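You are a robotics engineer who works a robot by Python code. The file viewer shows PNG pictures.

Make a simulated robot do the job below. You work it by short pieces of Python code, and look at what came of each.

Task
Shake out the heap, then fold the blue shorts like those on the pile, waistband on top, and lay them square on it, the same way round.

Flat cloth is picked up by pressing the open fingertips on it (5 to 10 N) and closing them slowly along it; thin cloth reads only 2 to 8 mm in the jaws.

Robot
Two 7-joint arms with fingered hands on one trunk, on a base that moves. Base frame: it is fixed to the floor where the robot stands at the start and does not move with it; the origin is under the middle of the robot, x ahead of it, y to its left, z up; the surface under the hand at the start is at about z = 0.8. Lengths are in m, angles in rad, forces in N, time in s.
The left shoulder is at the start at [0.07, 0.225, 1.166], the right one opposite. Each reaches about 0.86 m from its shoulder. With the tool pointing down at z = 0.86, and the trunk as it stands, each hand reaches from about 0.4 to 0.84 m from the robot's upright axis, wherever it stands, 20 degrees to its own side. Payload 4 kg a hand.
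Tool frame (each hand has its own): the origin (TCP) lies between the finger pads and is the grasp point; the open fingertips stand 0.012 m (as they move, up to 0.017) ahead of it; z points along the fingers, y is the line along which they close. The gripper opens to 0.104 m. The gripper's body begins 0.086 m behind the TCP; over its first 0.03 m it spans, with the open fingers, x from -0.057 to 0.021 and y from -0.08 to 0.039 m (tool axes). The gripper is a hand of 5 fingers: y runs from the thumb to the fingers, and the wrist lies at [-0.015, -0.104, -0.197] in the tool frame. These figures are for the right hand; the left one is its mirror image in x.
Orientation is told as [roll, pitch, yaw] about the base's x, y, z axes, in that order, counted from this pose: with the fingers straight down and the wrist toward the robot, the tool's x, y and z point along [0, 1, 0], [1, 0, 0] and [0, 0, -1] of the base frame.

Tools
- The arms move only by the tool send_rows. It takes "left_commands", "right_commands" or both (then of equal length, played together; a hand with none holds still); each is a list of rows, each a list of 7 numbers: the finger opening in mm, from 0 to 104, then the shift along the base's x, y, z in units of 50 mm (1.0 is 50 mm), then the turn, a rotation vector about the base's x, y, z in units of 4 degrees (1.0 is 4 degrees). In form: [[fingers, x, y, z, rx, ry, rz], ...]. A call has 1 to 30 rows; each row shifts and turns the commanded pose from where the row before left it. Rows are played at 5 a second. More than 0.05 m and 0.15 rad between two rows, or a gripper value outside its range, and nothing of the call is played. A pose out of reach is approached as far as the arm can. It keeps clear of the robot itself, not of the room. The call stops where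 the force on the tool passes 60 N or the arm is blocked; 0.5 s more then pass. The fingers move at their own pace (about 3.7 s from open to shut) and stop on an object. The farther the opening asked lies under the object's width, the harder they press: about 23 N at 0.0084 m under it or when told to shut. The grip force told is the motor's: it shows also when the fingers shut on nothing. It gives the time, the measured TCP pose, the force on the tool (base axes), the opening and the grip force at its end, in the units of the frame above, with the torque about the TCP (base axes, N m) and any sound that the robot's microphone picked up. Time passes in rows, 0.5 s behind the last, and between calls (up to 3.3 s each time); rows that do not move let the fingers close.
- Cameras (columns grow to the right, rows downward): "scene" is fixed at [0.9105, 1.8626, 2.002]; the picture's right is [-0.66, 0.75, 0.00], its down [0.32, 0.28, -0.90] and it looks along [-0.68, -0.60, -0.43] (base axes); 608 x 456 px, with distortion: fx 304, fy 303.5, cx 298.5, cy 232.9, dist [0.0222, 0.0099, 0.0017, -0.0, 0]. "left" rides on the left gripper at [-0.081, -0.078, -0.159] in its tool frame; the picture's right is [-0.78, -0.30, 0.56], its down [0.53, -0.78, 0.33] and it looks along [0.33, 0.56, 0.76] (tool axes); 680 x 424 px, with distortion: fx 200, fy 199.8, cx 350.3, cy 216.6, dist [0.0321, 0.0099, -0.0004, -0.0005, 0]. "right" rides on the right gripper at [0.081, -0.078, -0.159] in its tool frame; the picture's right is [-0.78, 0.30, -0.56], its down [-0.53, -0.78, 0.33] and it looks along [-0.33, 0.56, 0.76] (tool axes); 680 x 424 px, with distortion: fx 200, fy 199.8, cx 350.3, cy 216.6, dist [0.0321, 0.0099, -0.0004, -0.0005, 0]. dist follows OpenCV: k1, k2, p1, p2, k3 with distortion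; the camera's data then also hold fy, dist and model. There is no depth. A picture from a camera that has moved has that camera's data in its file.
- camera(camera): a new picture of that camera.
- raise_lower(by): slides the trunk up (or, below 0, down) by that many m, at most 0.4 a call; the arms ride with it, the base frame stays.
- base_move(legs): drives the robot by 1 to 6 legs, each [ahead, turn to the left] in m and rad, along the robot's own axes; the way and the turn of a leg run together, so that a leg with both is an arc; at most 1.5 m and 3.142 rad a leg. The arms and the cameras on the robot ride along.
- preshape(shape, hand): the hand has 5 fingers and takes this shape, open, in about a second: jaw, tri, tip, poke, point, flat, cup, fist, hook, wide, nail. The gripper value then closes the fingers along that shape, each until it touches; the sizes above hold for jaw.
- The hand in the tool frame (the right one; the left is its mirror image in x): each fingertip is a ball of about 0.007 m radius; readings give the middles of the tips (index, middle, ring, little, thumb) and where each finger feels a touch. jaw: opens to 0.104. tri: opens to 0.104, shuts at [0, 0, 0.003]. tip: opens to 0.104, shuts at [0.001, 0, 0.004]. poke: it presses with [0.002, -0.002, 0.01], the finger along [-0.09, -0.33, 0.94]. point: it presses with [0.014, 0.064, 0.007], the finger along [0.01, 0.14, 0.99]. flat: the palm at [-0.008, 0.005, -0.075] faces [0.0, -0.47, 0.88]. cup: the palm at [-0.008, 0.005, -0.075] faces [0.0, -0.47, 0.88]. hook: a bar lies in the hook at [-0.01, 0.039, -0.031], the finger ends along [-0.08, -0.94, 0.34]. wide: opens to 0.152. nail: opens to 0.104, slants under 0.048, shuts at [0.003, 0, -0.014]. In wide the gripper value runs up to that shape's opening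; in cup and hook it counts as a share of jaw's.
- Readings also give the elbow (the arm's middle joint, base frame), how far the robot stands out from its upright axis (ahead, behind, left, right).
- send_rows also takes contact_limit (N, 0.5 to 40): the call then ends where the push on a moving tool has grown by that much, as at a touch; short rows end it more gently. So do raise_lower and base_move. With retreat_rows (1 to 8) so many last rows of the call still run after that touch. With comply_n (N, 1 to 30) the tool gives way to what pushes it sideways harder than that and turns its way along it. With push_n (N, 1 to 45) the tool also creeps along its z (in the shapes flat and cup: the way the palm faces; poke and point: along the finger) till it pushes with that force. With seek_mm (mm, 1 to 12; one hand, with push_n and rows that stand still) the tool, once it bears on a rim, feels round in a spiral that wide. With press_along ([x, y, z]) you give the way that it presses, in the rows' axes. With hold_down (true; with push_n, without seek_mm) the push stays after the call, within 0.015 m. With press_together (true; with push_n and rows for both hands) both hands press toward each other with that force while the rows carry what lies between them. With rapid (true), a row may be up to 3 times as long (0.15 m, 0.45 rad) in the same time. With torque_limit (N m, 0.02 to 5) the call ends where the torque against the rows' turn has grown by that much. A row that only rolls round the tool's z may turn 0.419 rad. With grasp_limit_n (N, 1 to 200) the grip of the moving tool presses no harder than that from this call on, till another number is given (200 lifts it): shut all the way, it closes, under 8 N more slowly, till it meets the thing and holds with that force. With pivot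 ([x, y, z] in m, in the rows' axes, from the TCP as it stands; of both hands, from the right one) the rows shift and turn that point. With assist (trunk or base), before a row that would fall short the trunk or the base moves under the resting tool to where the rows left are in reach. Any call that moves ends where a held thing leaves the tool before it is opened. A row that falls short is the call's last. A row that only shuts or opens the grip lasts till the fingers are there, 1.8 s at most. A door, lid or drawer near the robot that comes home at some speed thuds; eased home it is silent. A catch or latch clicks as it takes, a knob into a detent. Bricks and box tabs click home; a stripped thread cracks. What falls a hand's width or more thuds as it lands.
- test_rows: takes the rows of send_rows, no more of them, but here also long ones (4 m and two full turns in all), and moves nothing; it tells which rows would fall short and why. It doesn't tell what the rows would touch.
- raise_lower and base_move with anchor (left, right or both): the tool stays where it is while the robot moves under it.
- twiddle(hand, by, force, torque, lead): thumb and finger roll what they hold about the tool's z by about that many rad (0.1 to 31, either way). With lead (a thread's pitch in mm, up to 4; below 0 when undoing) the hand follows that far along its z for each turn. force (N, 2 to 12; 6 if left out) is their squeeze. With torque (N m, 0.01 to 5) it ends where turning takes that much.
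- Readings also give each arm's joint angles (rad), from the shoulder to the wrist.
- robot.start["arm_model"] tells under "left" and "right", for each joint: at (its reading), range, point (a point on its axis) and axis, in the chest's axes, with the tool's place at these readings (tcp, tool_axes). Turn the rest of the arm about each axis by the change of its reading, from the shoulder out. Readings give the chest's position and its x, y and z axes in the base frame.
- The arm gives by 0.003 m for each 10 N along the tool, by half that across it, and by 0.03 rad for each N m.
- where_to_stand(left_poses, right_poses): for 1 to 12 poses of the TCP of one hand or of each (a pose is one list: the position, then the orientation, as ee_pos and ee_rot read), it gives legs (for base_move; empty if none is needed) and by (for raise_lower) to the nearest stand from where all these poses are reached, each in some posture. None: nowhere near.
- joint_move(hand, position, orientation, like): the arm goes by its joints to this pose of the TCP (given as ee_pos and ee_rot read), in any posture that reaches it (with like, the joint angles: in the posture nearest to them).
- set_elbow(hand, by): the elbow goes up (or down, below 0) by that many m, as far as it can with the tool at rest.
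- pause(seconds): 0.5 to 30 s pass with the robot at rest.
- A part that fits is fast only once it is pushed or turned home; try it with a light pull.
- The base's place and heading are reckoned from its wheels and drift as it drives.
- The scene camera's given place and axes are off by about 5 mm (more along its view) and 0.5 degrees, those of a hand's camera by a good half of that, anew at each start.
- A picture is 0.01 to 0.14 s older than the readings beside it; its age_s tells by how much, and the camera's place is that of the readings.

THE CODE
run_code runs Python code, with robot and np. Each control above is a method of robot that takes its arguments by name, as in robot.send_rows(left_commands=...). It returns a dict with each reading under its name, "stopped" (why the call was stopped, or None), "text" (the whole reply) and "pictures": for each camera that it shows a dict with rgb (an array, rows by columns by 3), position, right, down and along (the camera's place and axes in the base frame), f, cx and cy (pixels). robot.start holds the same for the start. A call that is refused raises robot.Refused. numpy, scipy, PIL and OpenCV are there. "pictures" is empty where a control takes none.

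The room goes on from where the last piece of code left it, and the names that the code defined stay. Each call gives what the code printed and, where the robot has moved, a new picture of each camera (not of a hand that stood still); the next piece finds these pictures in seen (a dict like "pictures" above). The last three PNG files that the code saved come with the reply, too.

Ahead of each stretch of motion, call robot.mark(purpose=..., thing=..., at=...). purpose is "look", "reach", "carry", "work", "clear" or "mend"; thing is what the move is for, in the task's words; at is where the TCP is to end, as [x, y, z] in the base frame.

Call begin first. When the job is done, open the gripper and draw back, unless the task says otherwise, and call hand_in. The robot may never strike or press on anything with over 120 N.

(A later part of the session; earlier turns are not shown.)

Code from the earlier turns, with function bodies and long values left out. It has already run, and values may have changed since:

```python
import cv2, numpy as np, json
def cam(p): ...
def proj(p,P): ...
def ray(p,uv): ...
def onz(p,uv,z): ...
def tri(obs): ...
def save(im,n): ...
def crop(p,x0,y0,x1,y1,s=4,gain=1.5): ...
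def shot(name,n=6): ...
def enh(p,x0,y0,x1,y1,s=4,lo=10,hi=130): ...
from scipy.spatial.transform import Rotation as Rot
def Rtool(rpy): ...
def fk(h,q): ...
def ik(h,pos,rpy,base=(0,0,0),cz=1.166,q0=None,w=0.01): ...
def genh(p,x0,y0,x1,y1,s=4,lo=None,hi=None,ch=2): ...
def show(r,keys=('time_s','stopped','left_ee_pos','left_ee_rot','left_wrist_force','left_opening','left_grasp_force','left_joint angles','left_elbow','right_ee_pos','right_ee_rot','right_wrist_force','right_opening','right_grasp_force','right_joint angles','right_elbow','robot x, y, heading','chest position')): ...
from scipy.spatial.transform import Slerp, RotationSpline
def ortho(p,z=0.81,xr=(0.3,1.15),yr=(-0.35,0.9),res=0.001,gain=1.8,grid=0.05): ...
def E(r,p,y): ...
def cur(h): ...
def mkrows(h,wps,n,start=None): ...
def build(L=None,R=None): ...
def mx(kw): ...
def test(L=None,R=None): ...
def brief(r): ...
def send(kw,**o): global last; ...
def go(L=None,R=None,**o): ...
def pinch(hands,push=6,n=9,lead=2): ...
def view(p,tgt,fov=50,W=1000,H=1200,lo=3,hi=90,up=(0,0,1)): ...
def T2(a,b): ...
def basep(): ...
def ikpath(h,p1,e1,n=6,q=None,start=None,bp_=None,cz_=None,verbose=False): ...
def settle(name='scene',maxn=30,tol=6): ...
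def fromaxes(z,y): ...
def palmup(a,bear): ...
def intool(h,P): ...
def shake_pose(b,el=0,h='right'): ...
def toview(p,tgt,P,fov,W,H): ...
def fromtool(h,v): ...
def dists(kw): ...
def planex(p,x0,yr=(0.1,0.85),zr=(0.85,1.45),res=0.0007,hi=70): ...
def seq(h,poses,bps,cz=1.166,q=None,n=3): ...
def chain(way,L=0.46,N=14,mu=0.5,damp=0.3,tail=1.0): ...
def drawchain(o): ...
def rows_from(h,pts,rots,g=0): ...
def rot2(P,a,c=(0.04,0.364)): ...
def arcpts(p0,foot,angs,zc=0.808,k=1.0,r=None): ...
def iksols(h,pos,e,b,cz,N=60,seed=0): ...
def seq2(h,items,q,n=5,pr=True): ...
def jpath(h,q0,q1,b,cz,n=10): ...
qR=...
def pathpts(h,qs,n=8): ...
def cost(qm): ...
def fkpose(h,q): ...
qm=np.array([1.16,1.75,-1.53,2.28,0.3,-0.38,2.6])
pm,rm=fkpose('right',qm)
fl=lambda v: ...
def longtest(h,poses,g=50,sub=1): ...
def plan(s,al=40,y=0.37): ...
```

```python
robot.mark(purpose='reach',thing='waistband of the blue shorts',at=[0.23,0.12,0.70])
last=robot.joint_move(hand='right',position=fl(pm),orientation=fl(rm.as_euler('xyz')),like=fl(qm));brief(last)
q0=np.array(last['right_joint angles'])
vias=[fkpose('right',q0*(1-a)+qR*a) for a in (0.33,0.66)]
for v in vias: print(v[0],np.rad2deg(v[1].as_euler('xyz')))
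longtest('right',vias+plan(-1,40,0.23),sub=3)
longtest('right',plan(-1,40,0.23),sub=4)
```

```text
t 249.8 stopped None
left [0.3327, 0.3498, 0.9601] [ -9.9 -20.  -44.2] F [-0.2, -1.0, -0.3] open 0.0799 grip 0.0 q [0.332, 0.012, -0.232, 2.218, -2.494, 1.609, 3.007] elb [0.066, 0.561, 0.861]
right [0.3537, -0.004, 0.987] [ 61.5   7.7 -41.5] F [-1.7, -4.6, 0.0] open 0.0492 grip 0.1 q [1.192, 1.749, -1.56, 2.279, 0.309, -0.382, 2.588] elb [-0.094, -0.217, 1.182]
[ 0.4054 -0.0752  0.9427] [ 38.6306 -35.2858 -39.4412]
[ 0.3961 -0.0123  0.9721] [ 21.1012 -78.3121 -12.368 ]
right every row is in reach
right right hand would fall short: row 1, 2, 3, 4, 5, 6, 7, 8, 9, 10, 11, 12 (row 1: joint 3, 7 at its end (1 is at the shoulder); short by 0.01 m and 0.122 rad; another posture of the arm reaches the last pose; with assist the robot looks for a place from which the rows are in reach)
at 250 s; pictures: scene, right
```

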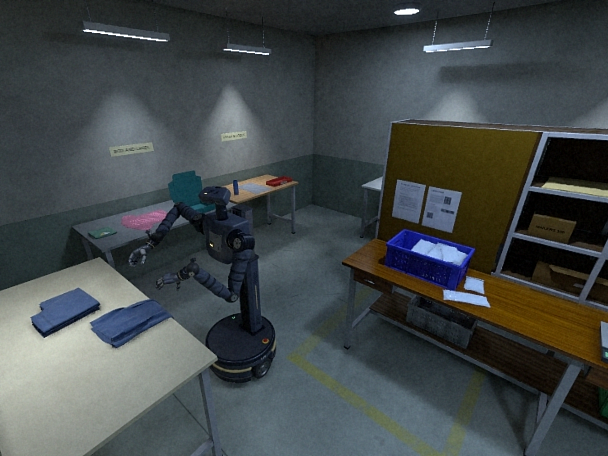

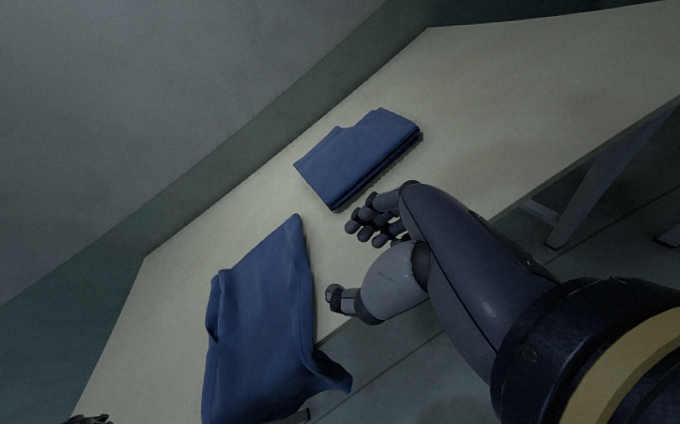

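```python
pr_pile=shot('right',10)
save(ortho(pr_pile,0.845,(0.5,0.95),(-0.33,0.15),0.0005,1.6),'c')
L=[(24,(0.23,0.50,0.96),E(-40,-115,0),100)]
R=[(8,vias[0][0]+[-0.02,0.03,0.01],vias[0][1],66),(16,vias[1][0]+[-0.04,0.02,0],vias[1][1],84),(24,(0.23,0.12,0.96),E(40,-115,0),100)]
kw=build(L,R);print(mx(kw));t=robot.test_rows(**kw)['text'];print(t)
if t.startswith('every'):
    robot.mark(purpose='reach',thing='waistband of the blue shorts',at=[0.23,0.12,0.70])
    send(kw)
```

```text
{'left_commands': (np.float64(0.01), np.float64(0.067)), 'right_commands': (np.float64(0.026), np.float64(0.105))}
every row is in reach
left fingertips at the last pose, as now bent (base frame): [[0.209, 0.493, 1.002], [0.219, 0.506, 1.007], [0.226, 0.522, 1.01], [0.226, 0.541, 1.008], [0.252, 0.498, 0.918]]
right fingertips at the last pose, as now bent (base frame): [[0.216, 0.127, 0.989], [0.226, 0.114, 0.993], [0.233, 0.098, 0.997], [0.232, 0.079, 0.998], [0.246, 0.121, 0.931]]
t 255.1 stopped None
left [0.2298, 0.5001, 0.9604] [ 139.9  -64.9 -179.8] F [1.1, -2.6, -1.9] open 0.0964 grip 0.0 q [-0.372, 0.143, 0.12, 1.831, -0.398, 1.391, 0.67] elb [-0.16, 0.61, 0.855]
right [0.2292, 0.1196, 0.9598] [-139.9  -65.   179.9] F [-1.1, -4.3, -1.4] open 0.098 grip 0.0 q [0.853, 1.127, -2.005, 1.78, -2.323, -1.827, 2.606] elb [0.056, -0.179, 1.056]
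   left joints allow a turn about the tool's z of: [2.618, -2.443]
   right joints allow a turn about the tool's z of: [0.524, -1.396]
at 255 s; pictures: scene, right, left, c.png
```

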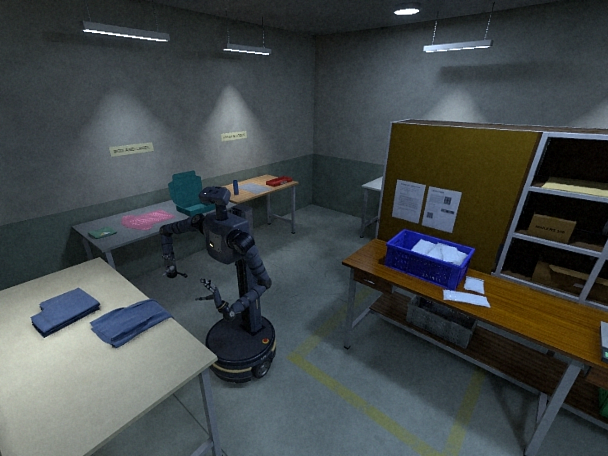

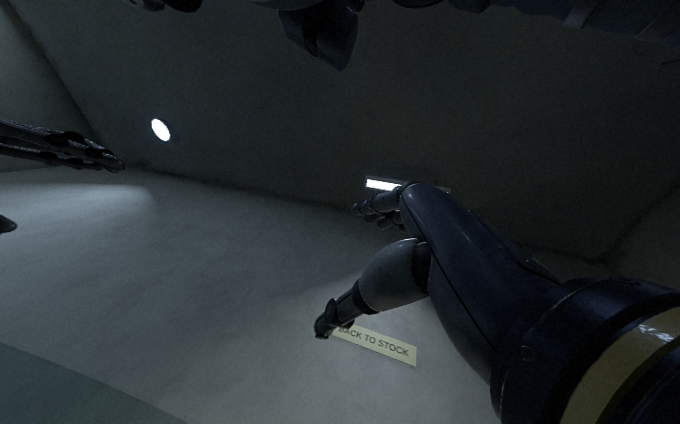

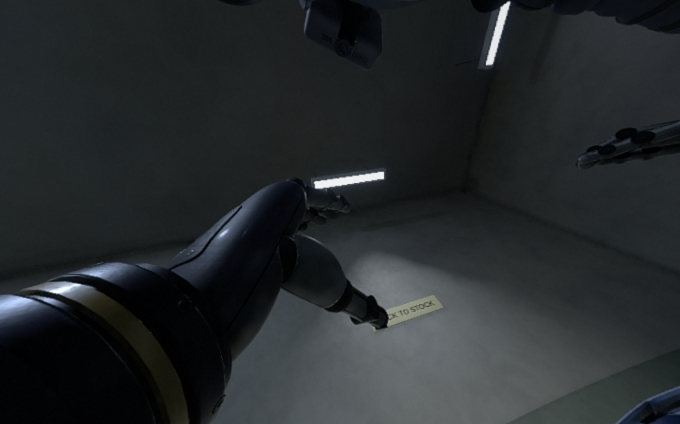

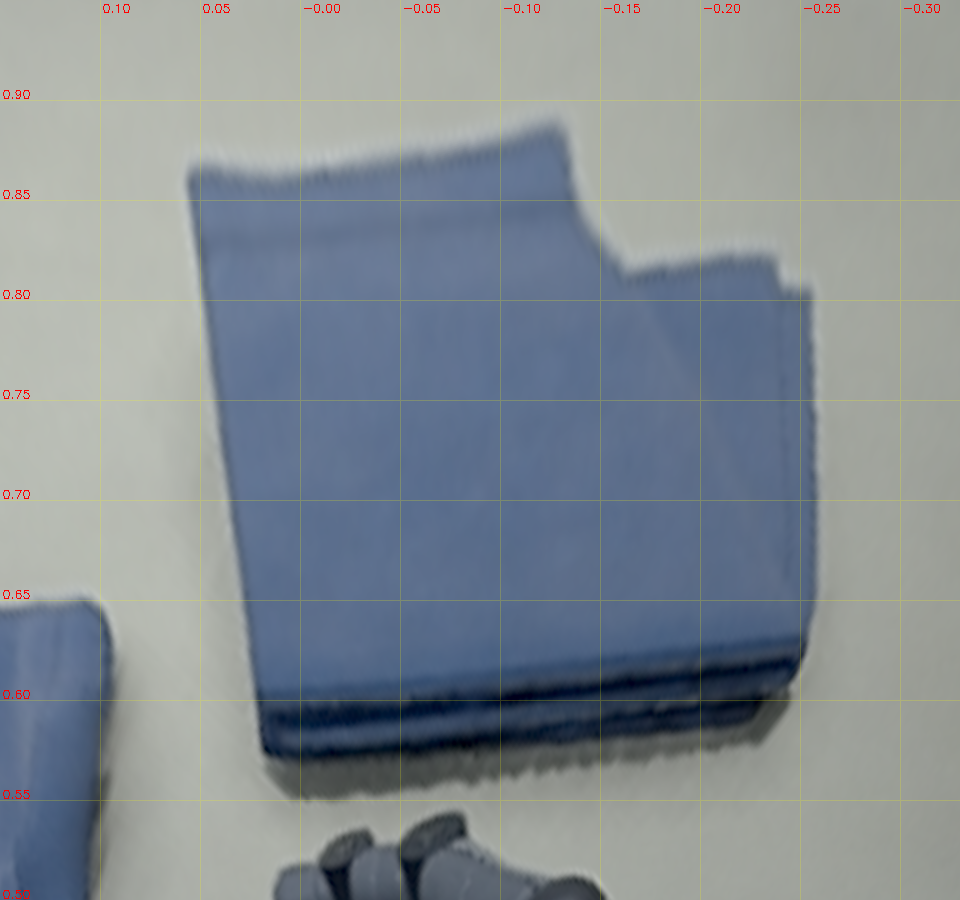

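```python
last=robot.raise_lower(by=-0.26);brief(last);print(basep())
pl=shot('left',14);pr=shot('right',14)
ia,ma=view(pl,(0.36,0.30,0.70),50,1200,1000,2,70);ib,mb=view(pr,(0.36,0.30,0.70),50,1200,1000,2,70)
save(ia,'a');save(ib,'b')
```

```text
t 258.7 stopped None
left [0.2301, 0.4997, 0.7009] [ 139.7  -64.9 -179.7] F [-0.5, -2.4, -0.4] open 0.0964 grip 0.1 q [-0.372, 0.143, 0.12, 1.834, -0.4, 1.388, 0.672] elb [-0.16, 0.61, 0.595]
right [0.2298, 0.1199, 0.7004] [-139.8  -65.1  179.8] F [-4.2, -2.9, -0.2] open 0.098 grip 0.0 q [0.841, 1.131, -1.986, 1.782, -2.325, -1.819, 2.611] elb [0.054, -0.18, 0.796]
((-0.1291, 0.3357, -0.0), 0.9063)
at 259 s; pictures: scene, right, left, a.png, b.png
```

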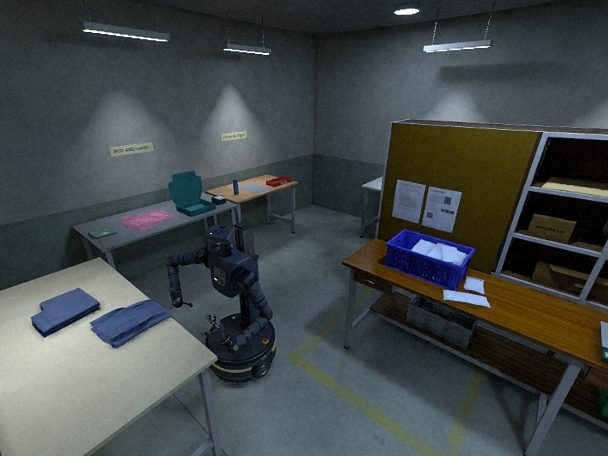

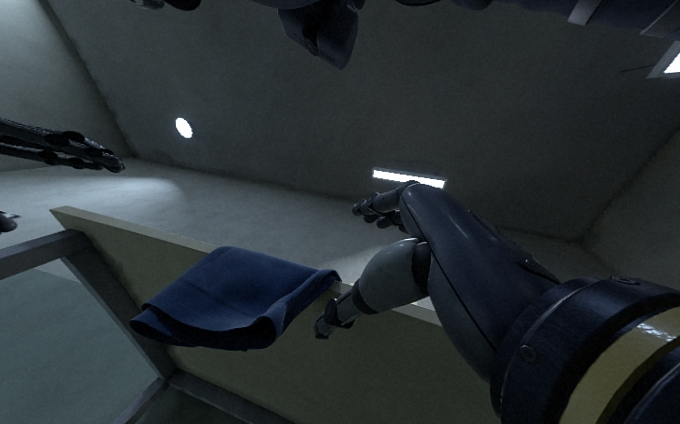

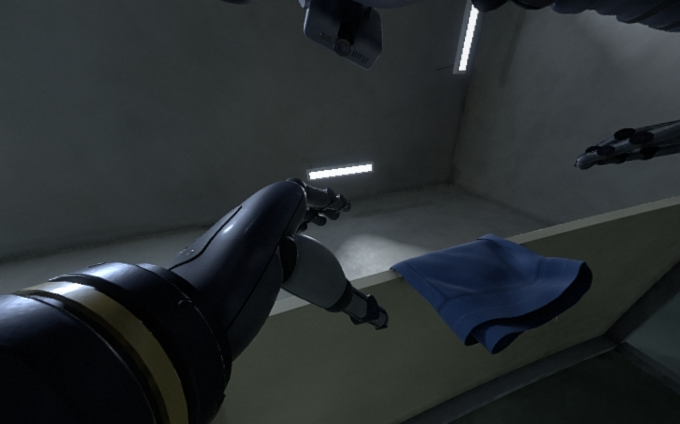

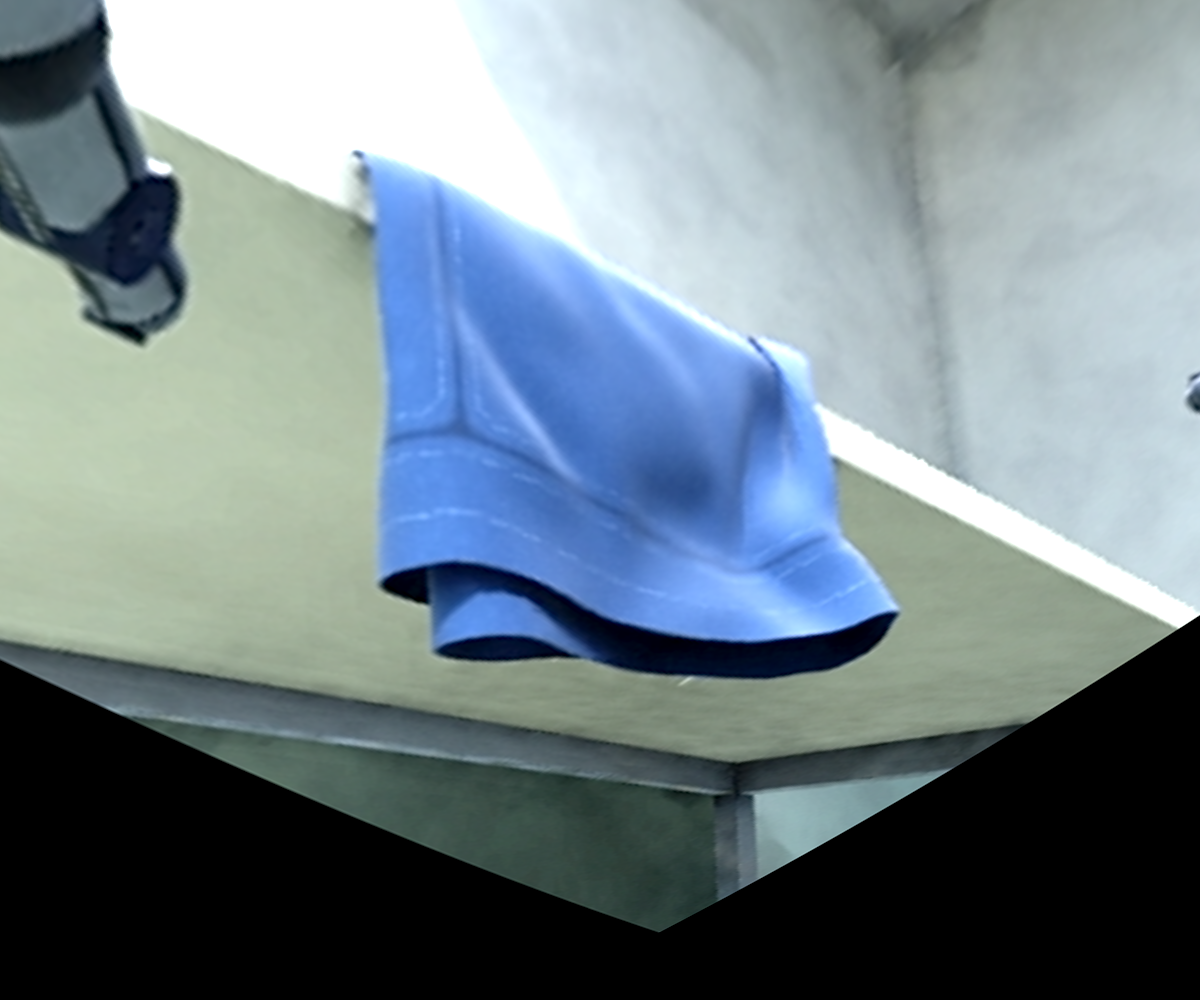

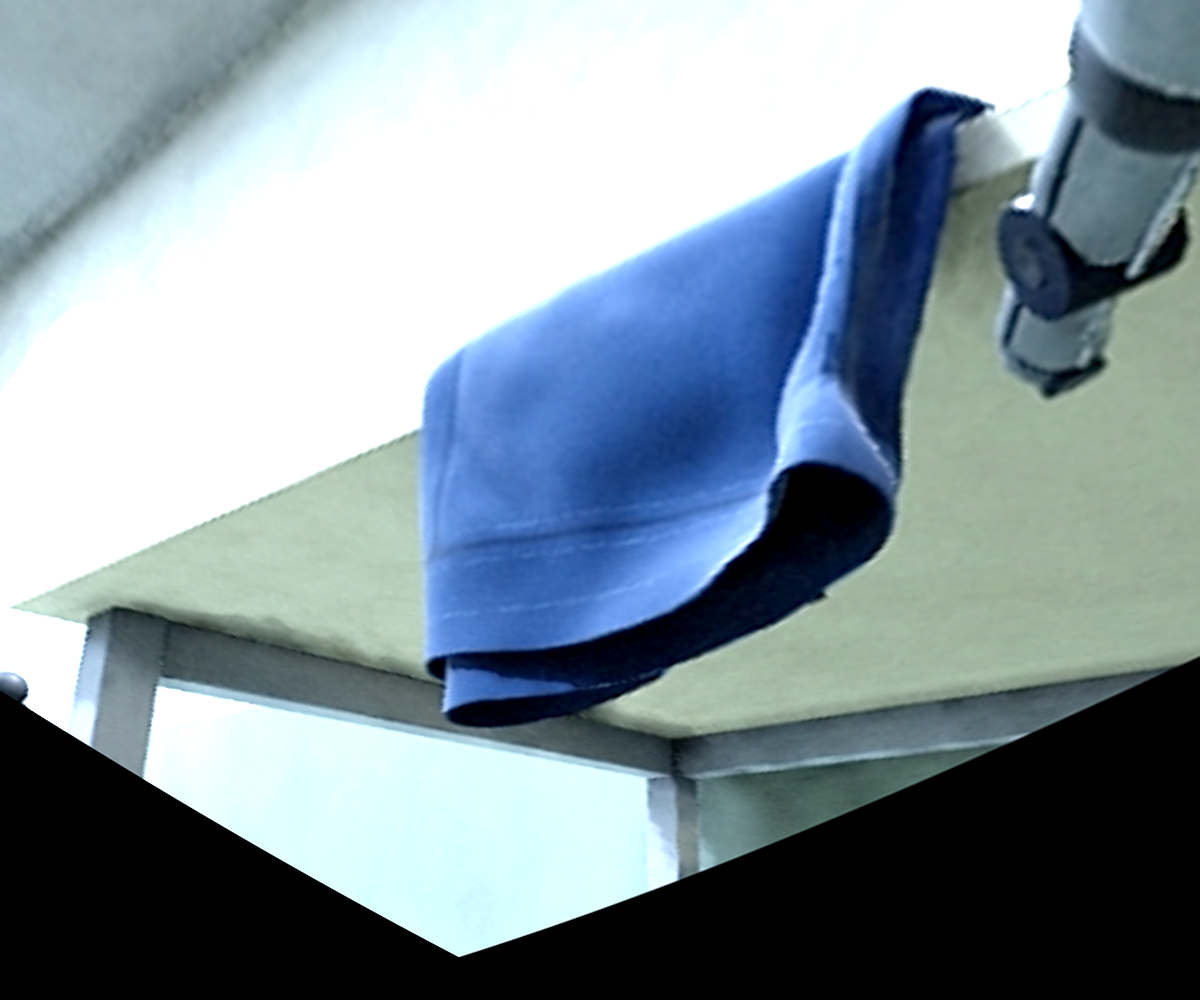

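```python
pl_lo,pr_lo=pl,pr
def T(a,b,n=''):
    P,e=tri([(pl,ma(a)[0]),(pr,mb(b)[0])]);print(n,np.round(P,4),'err %.4f'%e[0]);return P
T((381,583),(428,662),'outer apex');T((437,651),(447,713),'inner apex');T((463,428),(432,556),'seam junction');T((898,610),(800,463),'top corner');T((683,682),(826,596),'bottom corner')
T((436,180),(460,350),'seam at table edge')
# curves: trace the rims in the left view and intersect with the right view's polylines
def curve(A,Bp,n):
    from scipy.interpolate import splprep,splev
    Bp=np.array(Bp,float);tck,u=splprep(Bp.T,s=0,k=min(3,len(Bp)-1));Bd=np.array(splev(np.linspace(0,1,200),tck)).T;Bo=mb(Bd)
    print(n)
    for a in A:
        ao=ma(a)[0];es=[tri([(pl,ao),(pr,b)]) for b in Bo];e=np.array([x[1][0] for x in es]);i=e.argmin();print('  ',a,np.round(es[i][0],3),'%.4f'%e[i],np.round(Bd[i]))
ia2,_=view(pl,(0.36,0.30,0.70),50,1200,1000,1,30);ib2,_=view(pr,(0.36,0.30,0.70),50,1200,1000,1,35)
save(cv2.resize(ia2[480:760,350:950],None,fx=2.2,fy=2.2,interpolation=cv2.INTER_CUBIC),'a');save(cv2.resize(ib2[380:760,400:950],None,fx=2.4,fy=2.4,interpolation=cv2.INTER_CUBIC),'b')
curve([(440,565),(520,572),(600,612),(680,637),(760,641),(840,632),(880,616)],[(430,658),(480,654),(560,645),(630,625),(690,598),(740,555),(768,515),(775,480),(800,463)],'top outer rim')
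```

```text
outer apex [0.3607 0.3844 0.6543] err 0.0035
inner apex [0.356  0.3676 0.6342] err 0.0013
seam junction [0.3457 0.3714 0.6958] err 0.0031
top corner [0.3105 0.1953 0.6675] err 0.0029
bottom corner [0.3852 0.2303 0.6534] err 0.0035
seam at table edge [0.3593 0.3785 0.7925] err 0.0025
top outer rim
   (440, 565) [0.441 0.311 0.693] 0.0001 [711. 582.]
   (520, 572) [0.42  0.287 0.691] 0.0001 [733. 562.]
   (600, 612) [0.385 0.276 0.669] 0.0000 [703. 589.]
   (680, 637) [0.359 0.261 0.657] 0.0000 [694. 596.]
   (760, 641) [0.342 0.236 0.657] 0.0001 [731. 564.]
   (840, 632) [0.324 0.212 0.662] 0.0001 [770. 508.]
   (880, 616) [0.315 0.199 0.667] 0.0006 [791. 465.]
at 259 s; pictures: a.png, b.png
```

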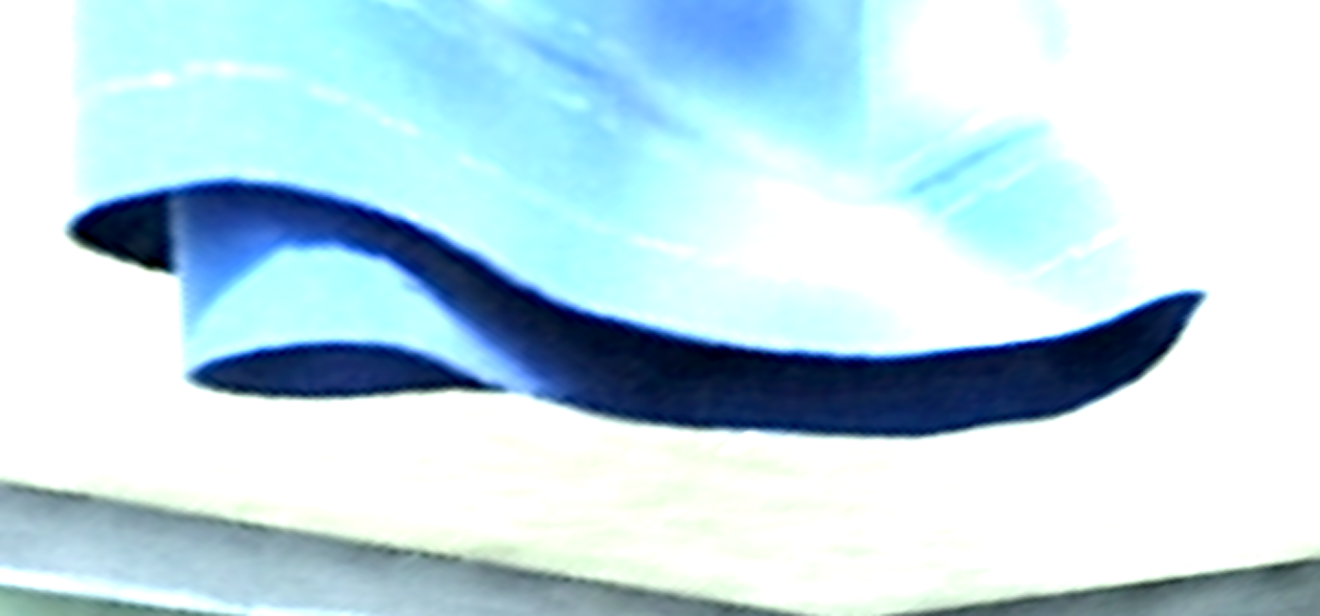

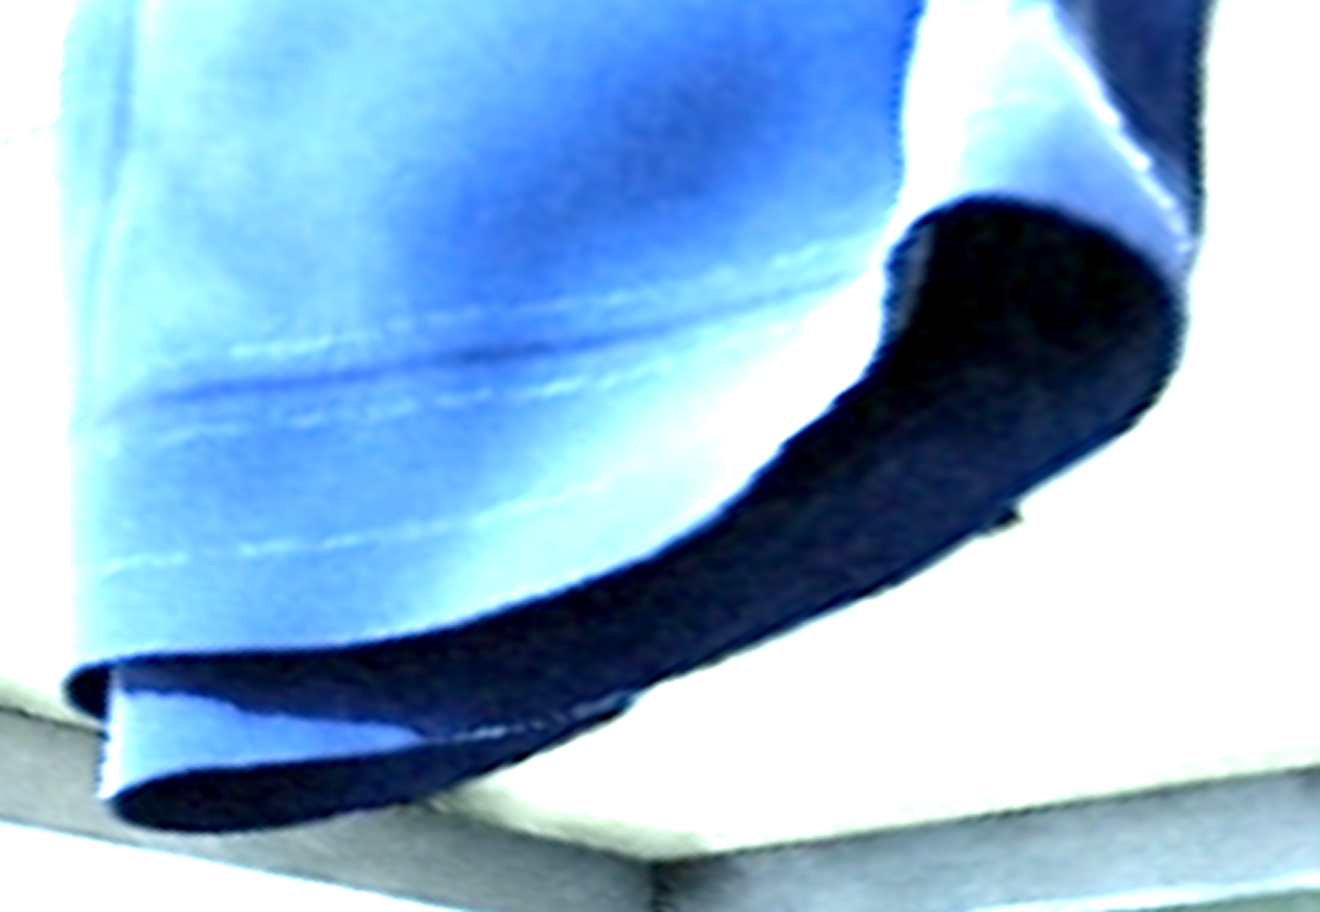

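```python
PL=np.array([0.360,0.343,0.678]);eL=E(-55,-175,50)
Rm=Rtool(eL.as_euler('xyz'));print(np.round(Rm.T,2))
zL=Rm[:,2]
pre=PL-0.07*zL
L=[(16,pre,eL,100),(22,PL,eL,100)]
test(L,None)
dz=np.array([0,0,-0.26])
for th in (-150,-130):
  longtest('left',[(pre,eL),(PL,eL),((0.345,0.365,0.70),E(-55,th,10)),((0.27,0.37,0.80),E(-55,-95,0)),(np.array((0.55,0.37,1.27))+dz,E(-55,-35,0)),(np.array((0.35,0.37,1.05))+dz,E(-55,-15,0)),(np.array((0.58,0.37,0.86))+dz,E(-55,25,0))],sub=4)
print(ikpath('left',PL,eL))
```

```text
[[-0.39  0.42  0.82]
 [-0.64 -0.76  0.09]
 [ 0.66 -0.49  0.57]]
{'left_commands': (np.float64(0.014), np.float64(0.078))}
every row is in reach
left fingertips at the last pose, as now bent (base frame): [[0.329, 0.296, 0.679], [0.321, 0.303, 0.693], [0.312, 0.311, 0.705], [0.299, 0.33, 0.706], [0.398, 0.387, 0.673]]
left every row is in reach
left every row is in reach
(array([ 0.0608, -0.0705, -0.0303,  1.5376, -1.1015,  1.3857, -0.3996]), np.float64(1.1206179713373713e-06), array([-0.0193,  0.5368,  0.5791]))
at 259 s; pictures: scene
```

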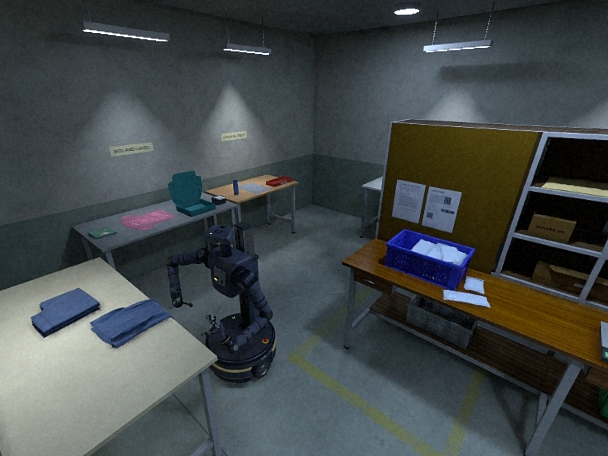

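```python
robot.mark(purpose='reach',thing='waistband of the blue shorts, centre fold',at=fl(PL))
go([(15,pre,eL,100)],None)
pl=shot('left',14);pr=shot('right',10)
ia,ma=view(pl,(0.36,0.32,0.66),75,1200,1000,1,45,up=(-1,0,0.3));ib,mb=view(pr,(0.36,0.30,0.70),50,1200,1000,2,70)
def marks(im,p,m,pts,W,H):
    U,V=np.meshgrid(np.arange(0,W,3),np.arange(0,H,3));G=np.c_[U.ravel(),V.ravel()];uv=m(G)
    for P,c in pts:
        q=proj(p,np.array([P]))[0];i=np.argmin(((uv-q)**2).sum(1));cv2.circle(im,tuple(int(v) for v in G[i]),5,c,2)
    return im
jL=Rm[:,1]
pts=[(PL,(255,0,0)),(PL+0.05*jL,(0,255,0)),(PL-0.05*jL,(255,255,0))]
save(marks(ia,pl,ma,pts,1200,1000),'a');save(marks(ib,pr,mb,pts,1200,1000),'b');print(pl['position'])
```

```text
t 262.1 stopped None
left [0.3138, 0.3776, 0.6368] [ 125.2   -4.8 -130.2] F [-0.6, -1.6, -2.5] open 0.0964 grip 0.0 q [-0.033, 0.236, -0.267, 1.545, -0.745, 1.286, -0.653] elb [-0.051, 0.633, 0.583]
right [0.2297, 0.1197, 0.6998] [-139.8  -65.1  179.9] F [-2.7, -3.3, -0.3] open 0.098 grip 0.0 q [0.841, 1.131, -1.986, 1.784, -2.325, -1.819, 2.613] elb [0.053, -0.18, 0.795]
   left joints allow a turn about the tool's z of: [2.967, -4.189]
[0.2917 0.4806 0.4724]
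at 262 s; pictures: scene, left, a.png, b.png
```

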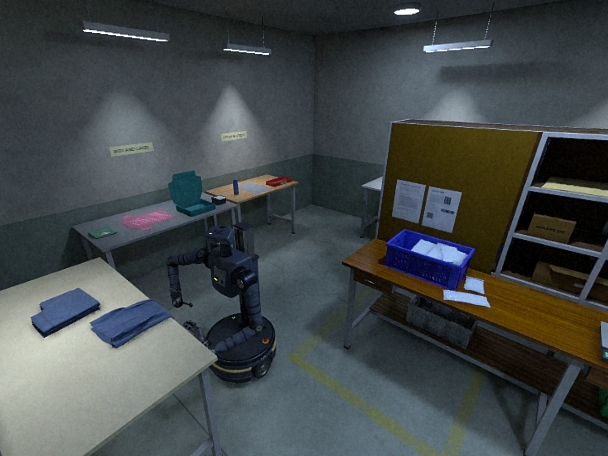

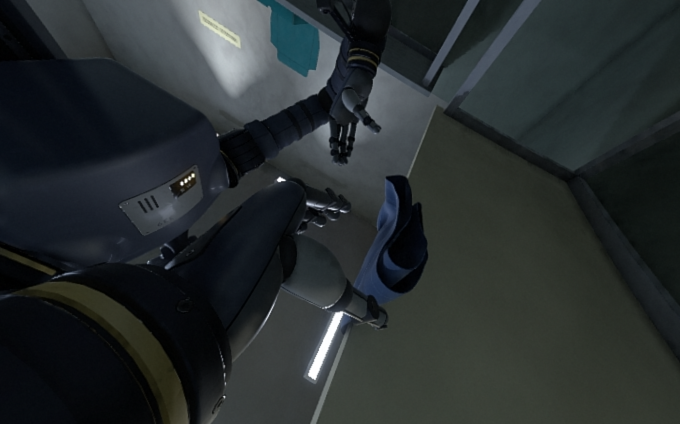

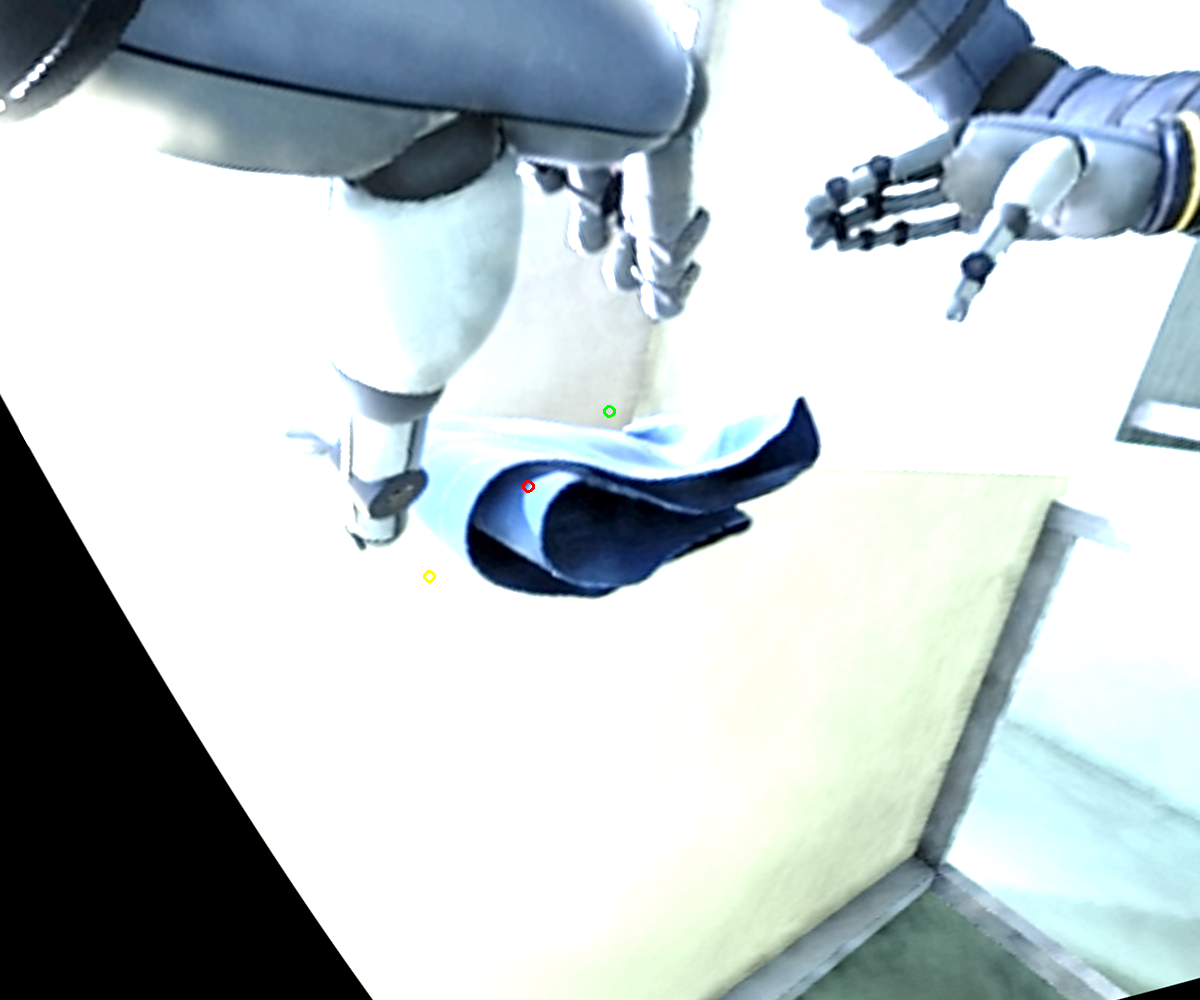

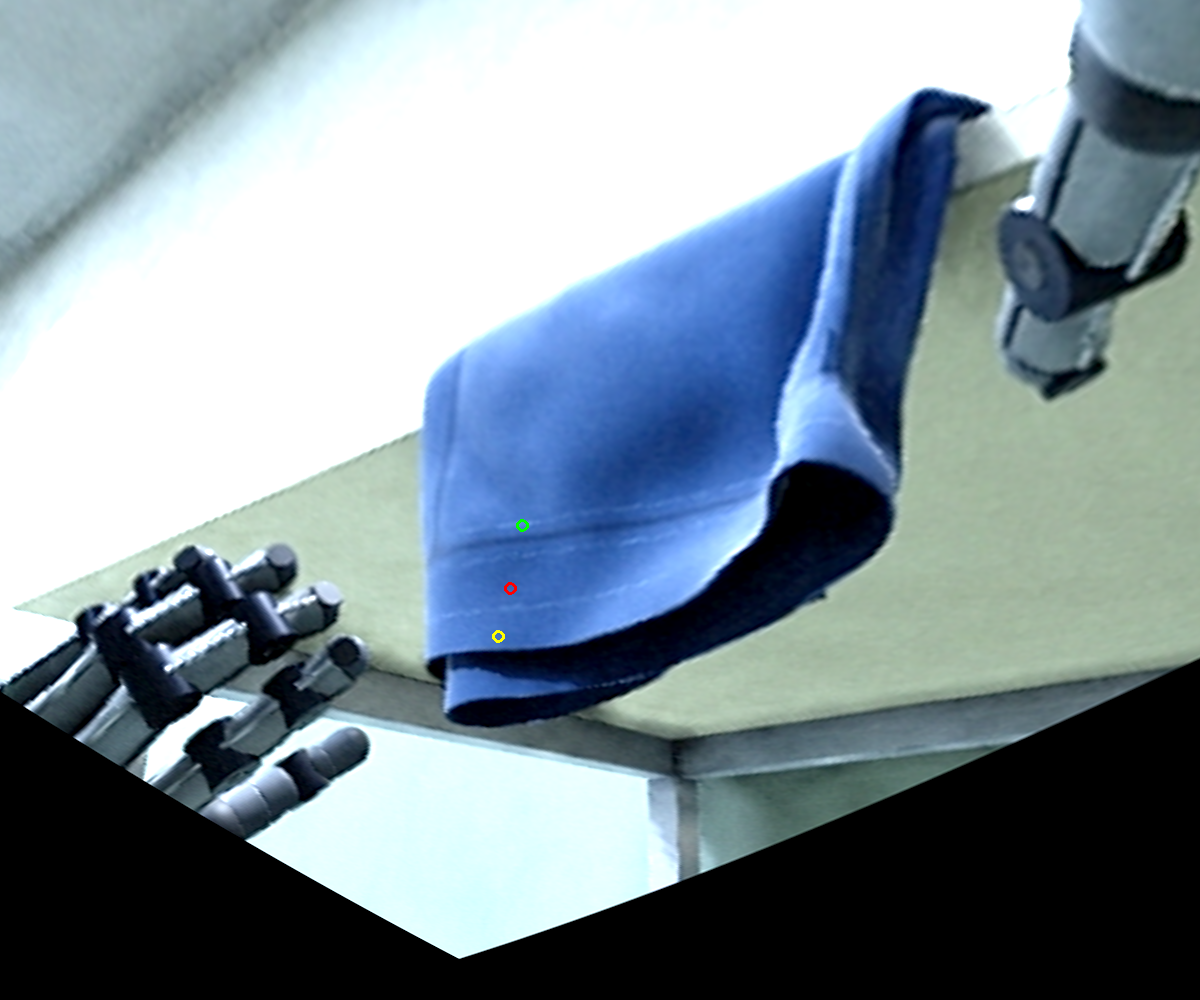

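```python
def ortho2(p,z,xr,yr,res,lo,hi,grid=0.02):
    q=dict(p);q['rgb']=np.clip((p['rgb']-lo)/(hi-lo),0,1)*255
    return ortho(q,z,xr,yr,res,1.4,grid)
pl_u=pl
save(np.vstack([ortho2(pl,0.655,(0.28,0.44),(0.15,0.43),0.00025,1,50),ortho2(pl,0.637,(0.28,0.44),(0.15,0.43),0.00025,1,50)]),'a')
print(tri([(pl,ma((800,397))[0]),(pr,mb((800,463))[0])]),tri([(pl,ma((750,522))[0]),(pr,mb((826,596))[0])]),tri([(pl,ma((820,450))[0]),(pr,mb((893,510))[0])]))
```

```text
(array([0.3126, 0.1965, 0.6664]), [np.float64(0.0013152594683886383), np.float64(0.001315259468388647)]) (array([0.3738, 0.226 , 0.6547]), [np.float64(0.0019519024153272758), np.float64(0.0019519024153274954)]) (array([0.336 , 0.1838, 0.6569]), [np.float64(0.00017812108613756043), np.float64(0.00017812108613754986)])
at 262 s; pictures: a.png
```

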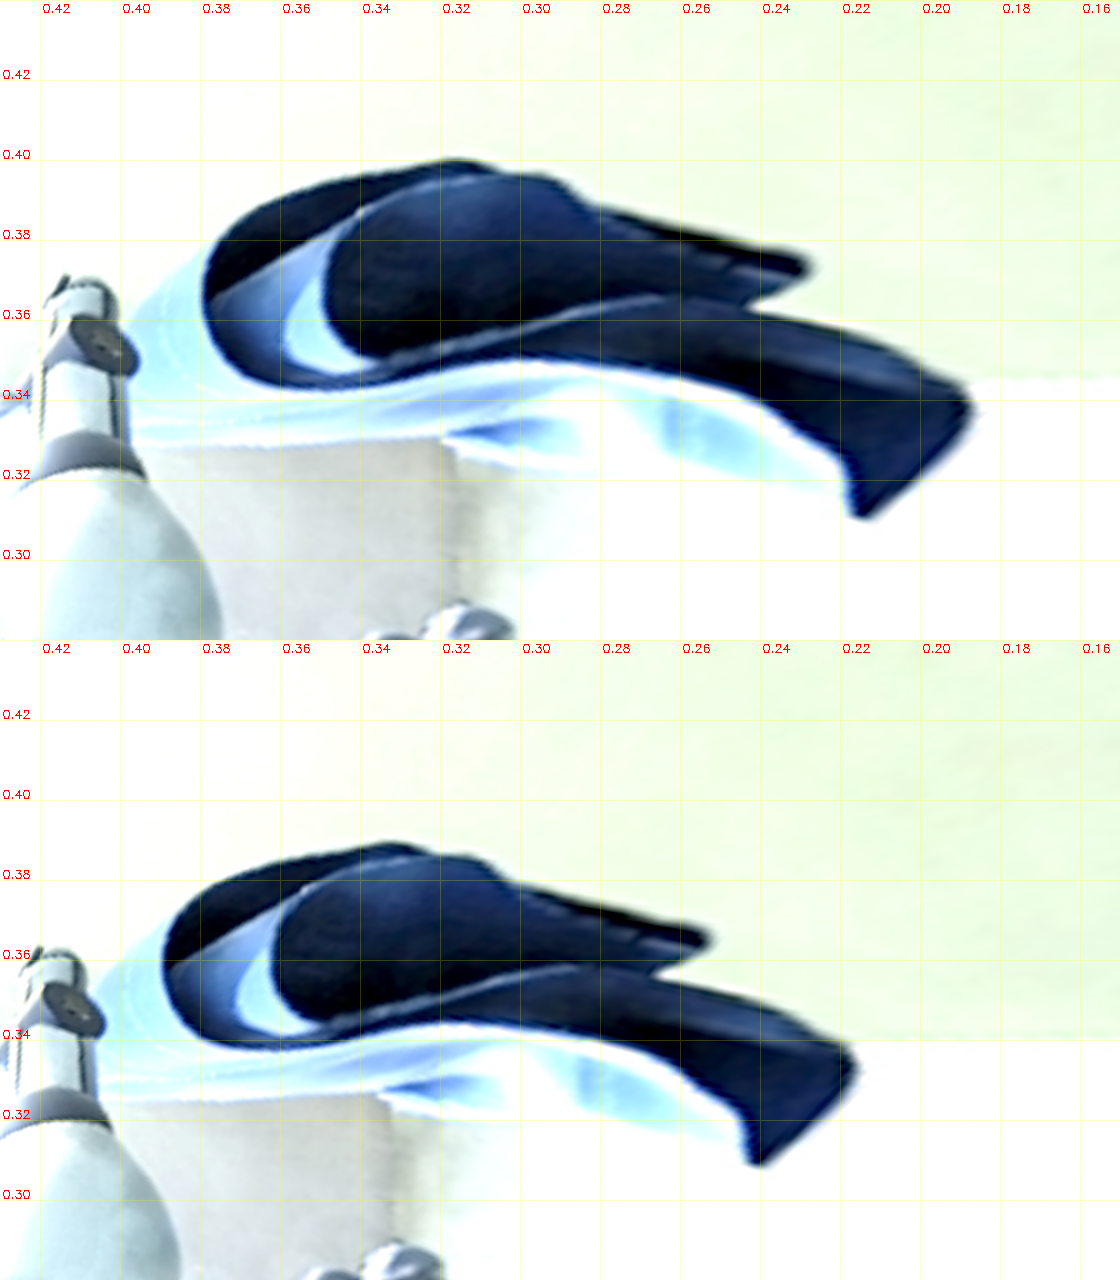

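```python
PL=np.array([0.364,0.341,0.679])
robot.mark(purpose='reach',thing='waistband of the blue shorts, centre fold',at=fl(PL))
go([(7,PL,eL,100),(24,None,None,0),(27,None,None,0)],None)
print(last['left_fingertips'])
pl=shot('left',14);pr=shot('right',10)
ib,mb=view(pr,(0.36,0.30,0.70),50,1200,1000,2,70)
save(ib,'b');save(ortho2(pl,0.655,(0.26,0.44),(0.13,0.43),0.00025,1,50),'a');save(enh(pl,260,100,500,340,4,1,60),'c')
```

```text
t 271.3 stopped None
left [0.3638, 0.3411, 0.6789] [ 125.1   -4.9 -130.3] F [-1.2, -2.8, -2.4] open 0.0092 grip 22.6 q [0.136, 0.216, -0.372, 1.522, -0.726, 1.14, -0.602] elb [0.003, 0.625, 0.588]
right [0.2297, 0.1197, 0.6999] [-139.8  -65.1  179.8] F [-2.8, -3.2, -0.4] open 0.098 grip 0.1 q [0.84, 1.131, -1.988, 1.782, -2.325, -1.82, 2.611] elb [0.054, -0.18, 0.795]
   left joints allow a turn about the tool's z of: [2.094, -3.491]
[[-0.0048, 0.0138, 0.004], [0.0112, 0.0117, 0.0043], [0.0275, 0.0082, 0.0014], [0.0426, 0.0097, -0.0123], [-0.0009, -0.0023, -0.0002]]
at 271 s; pictures: scene, left, b.png, a.png, c.png
```

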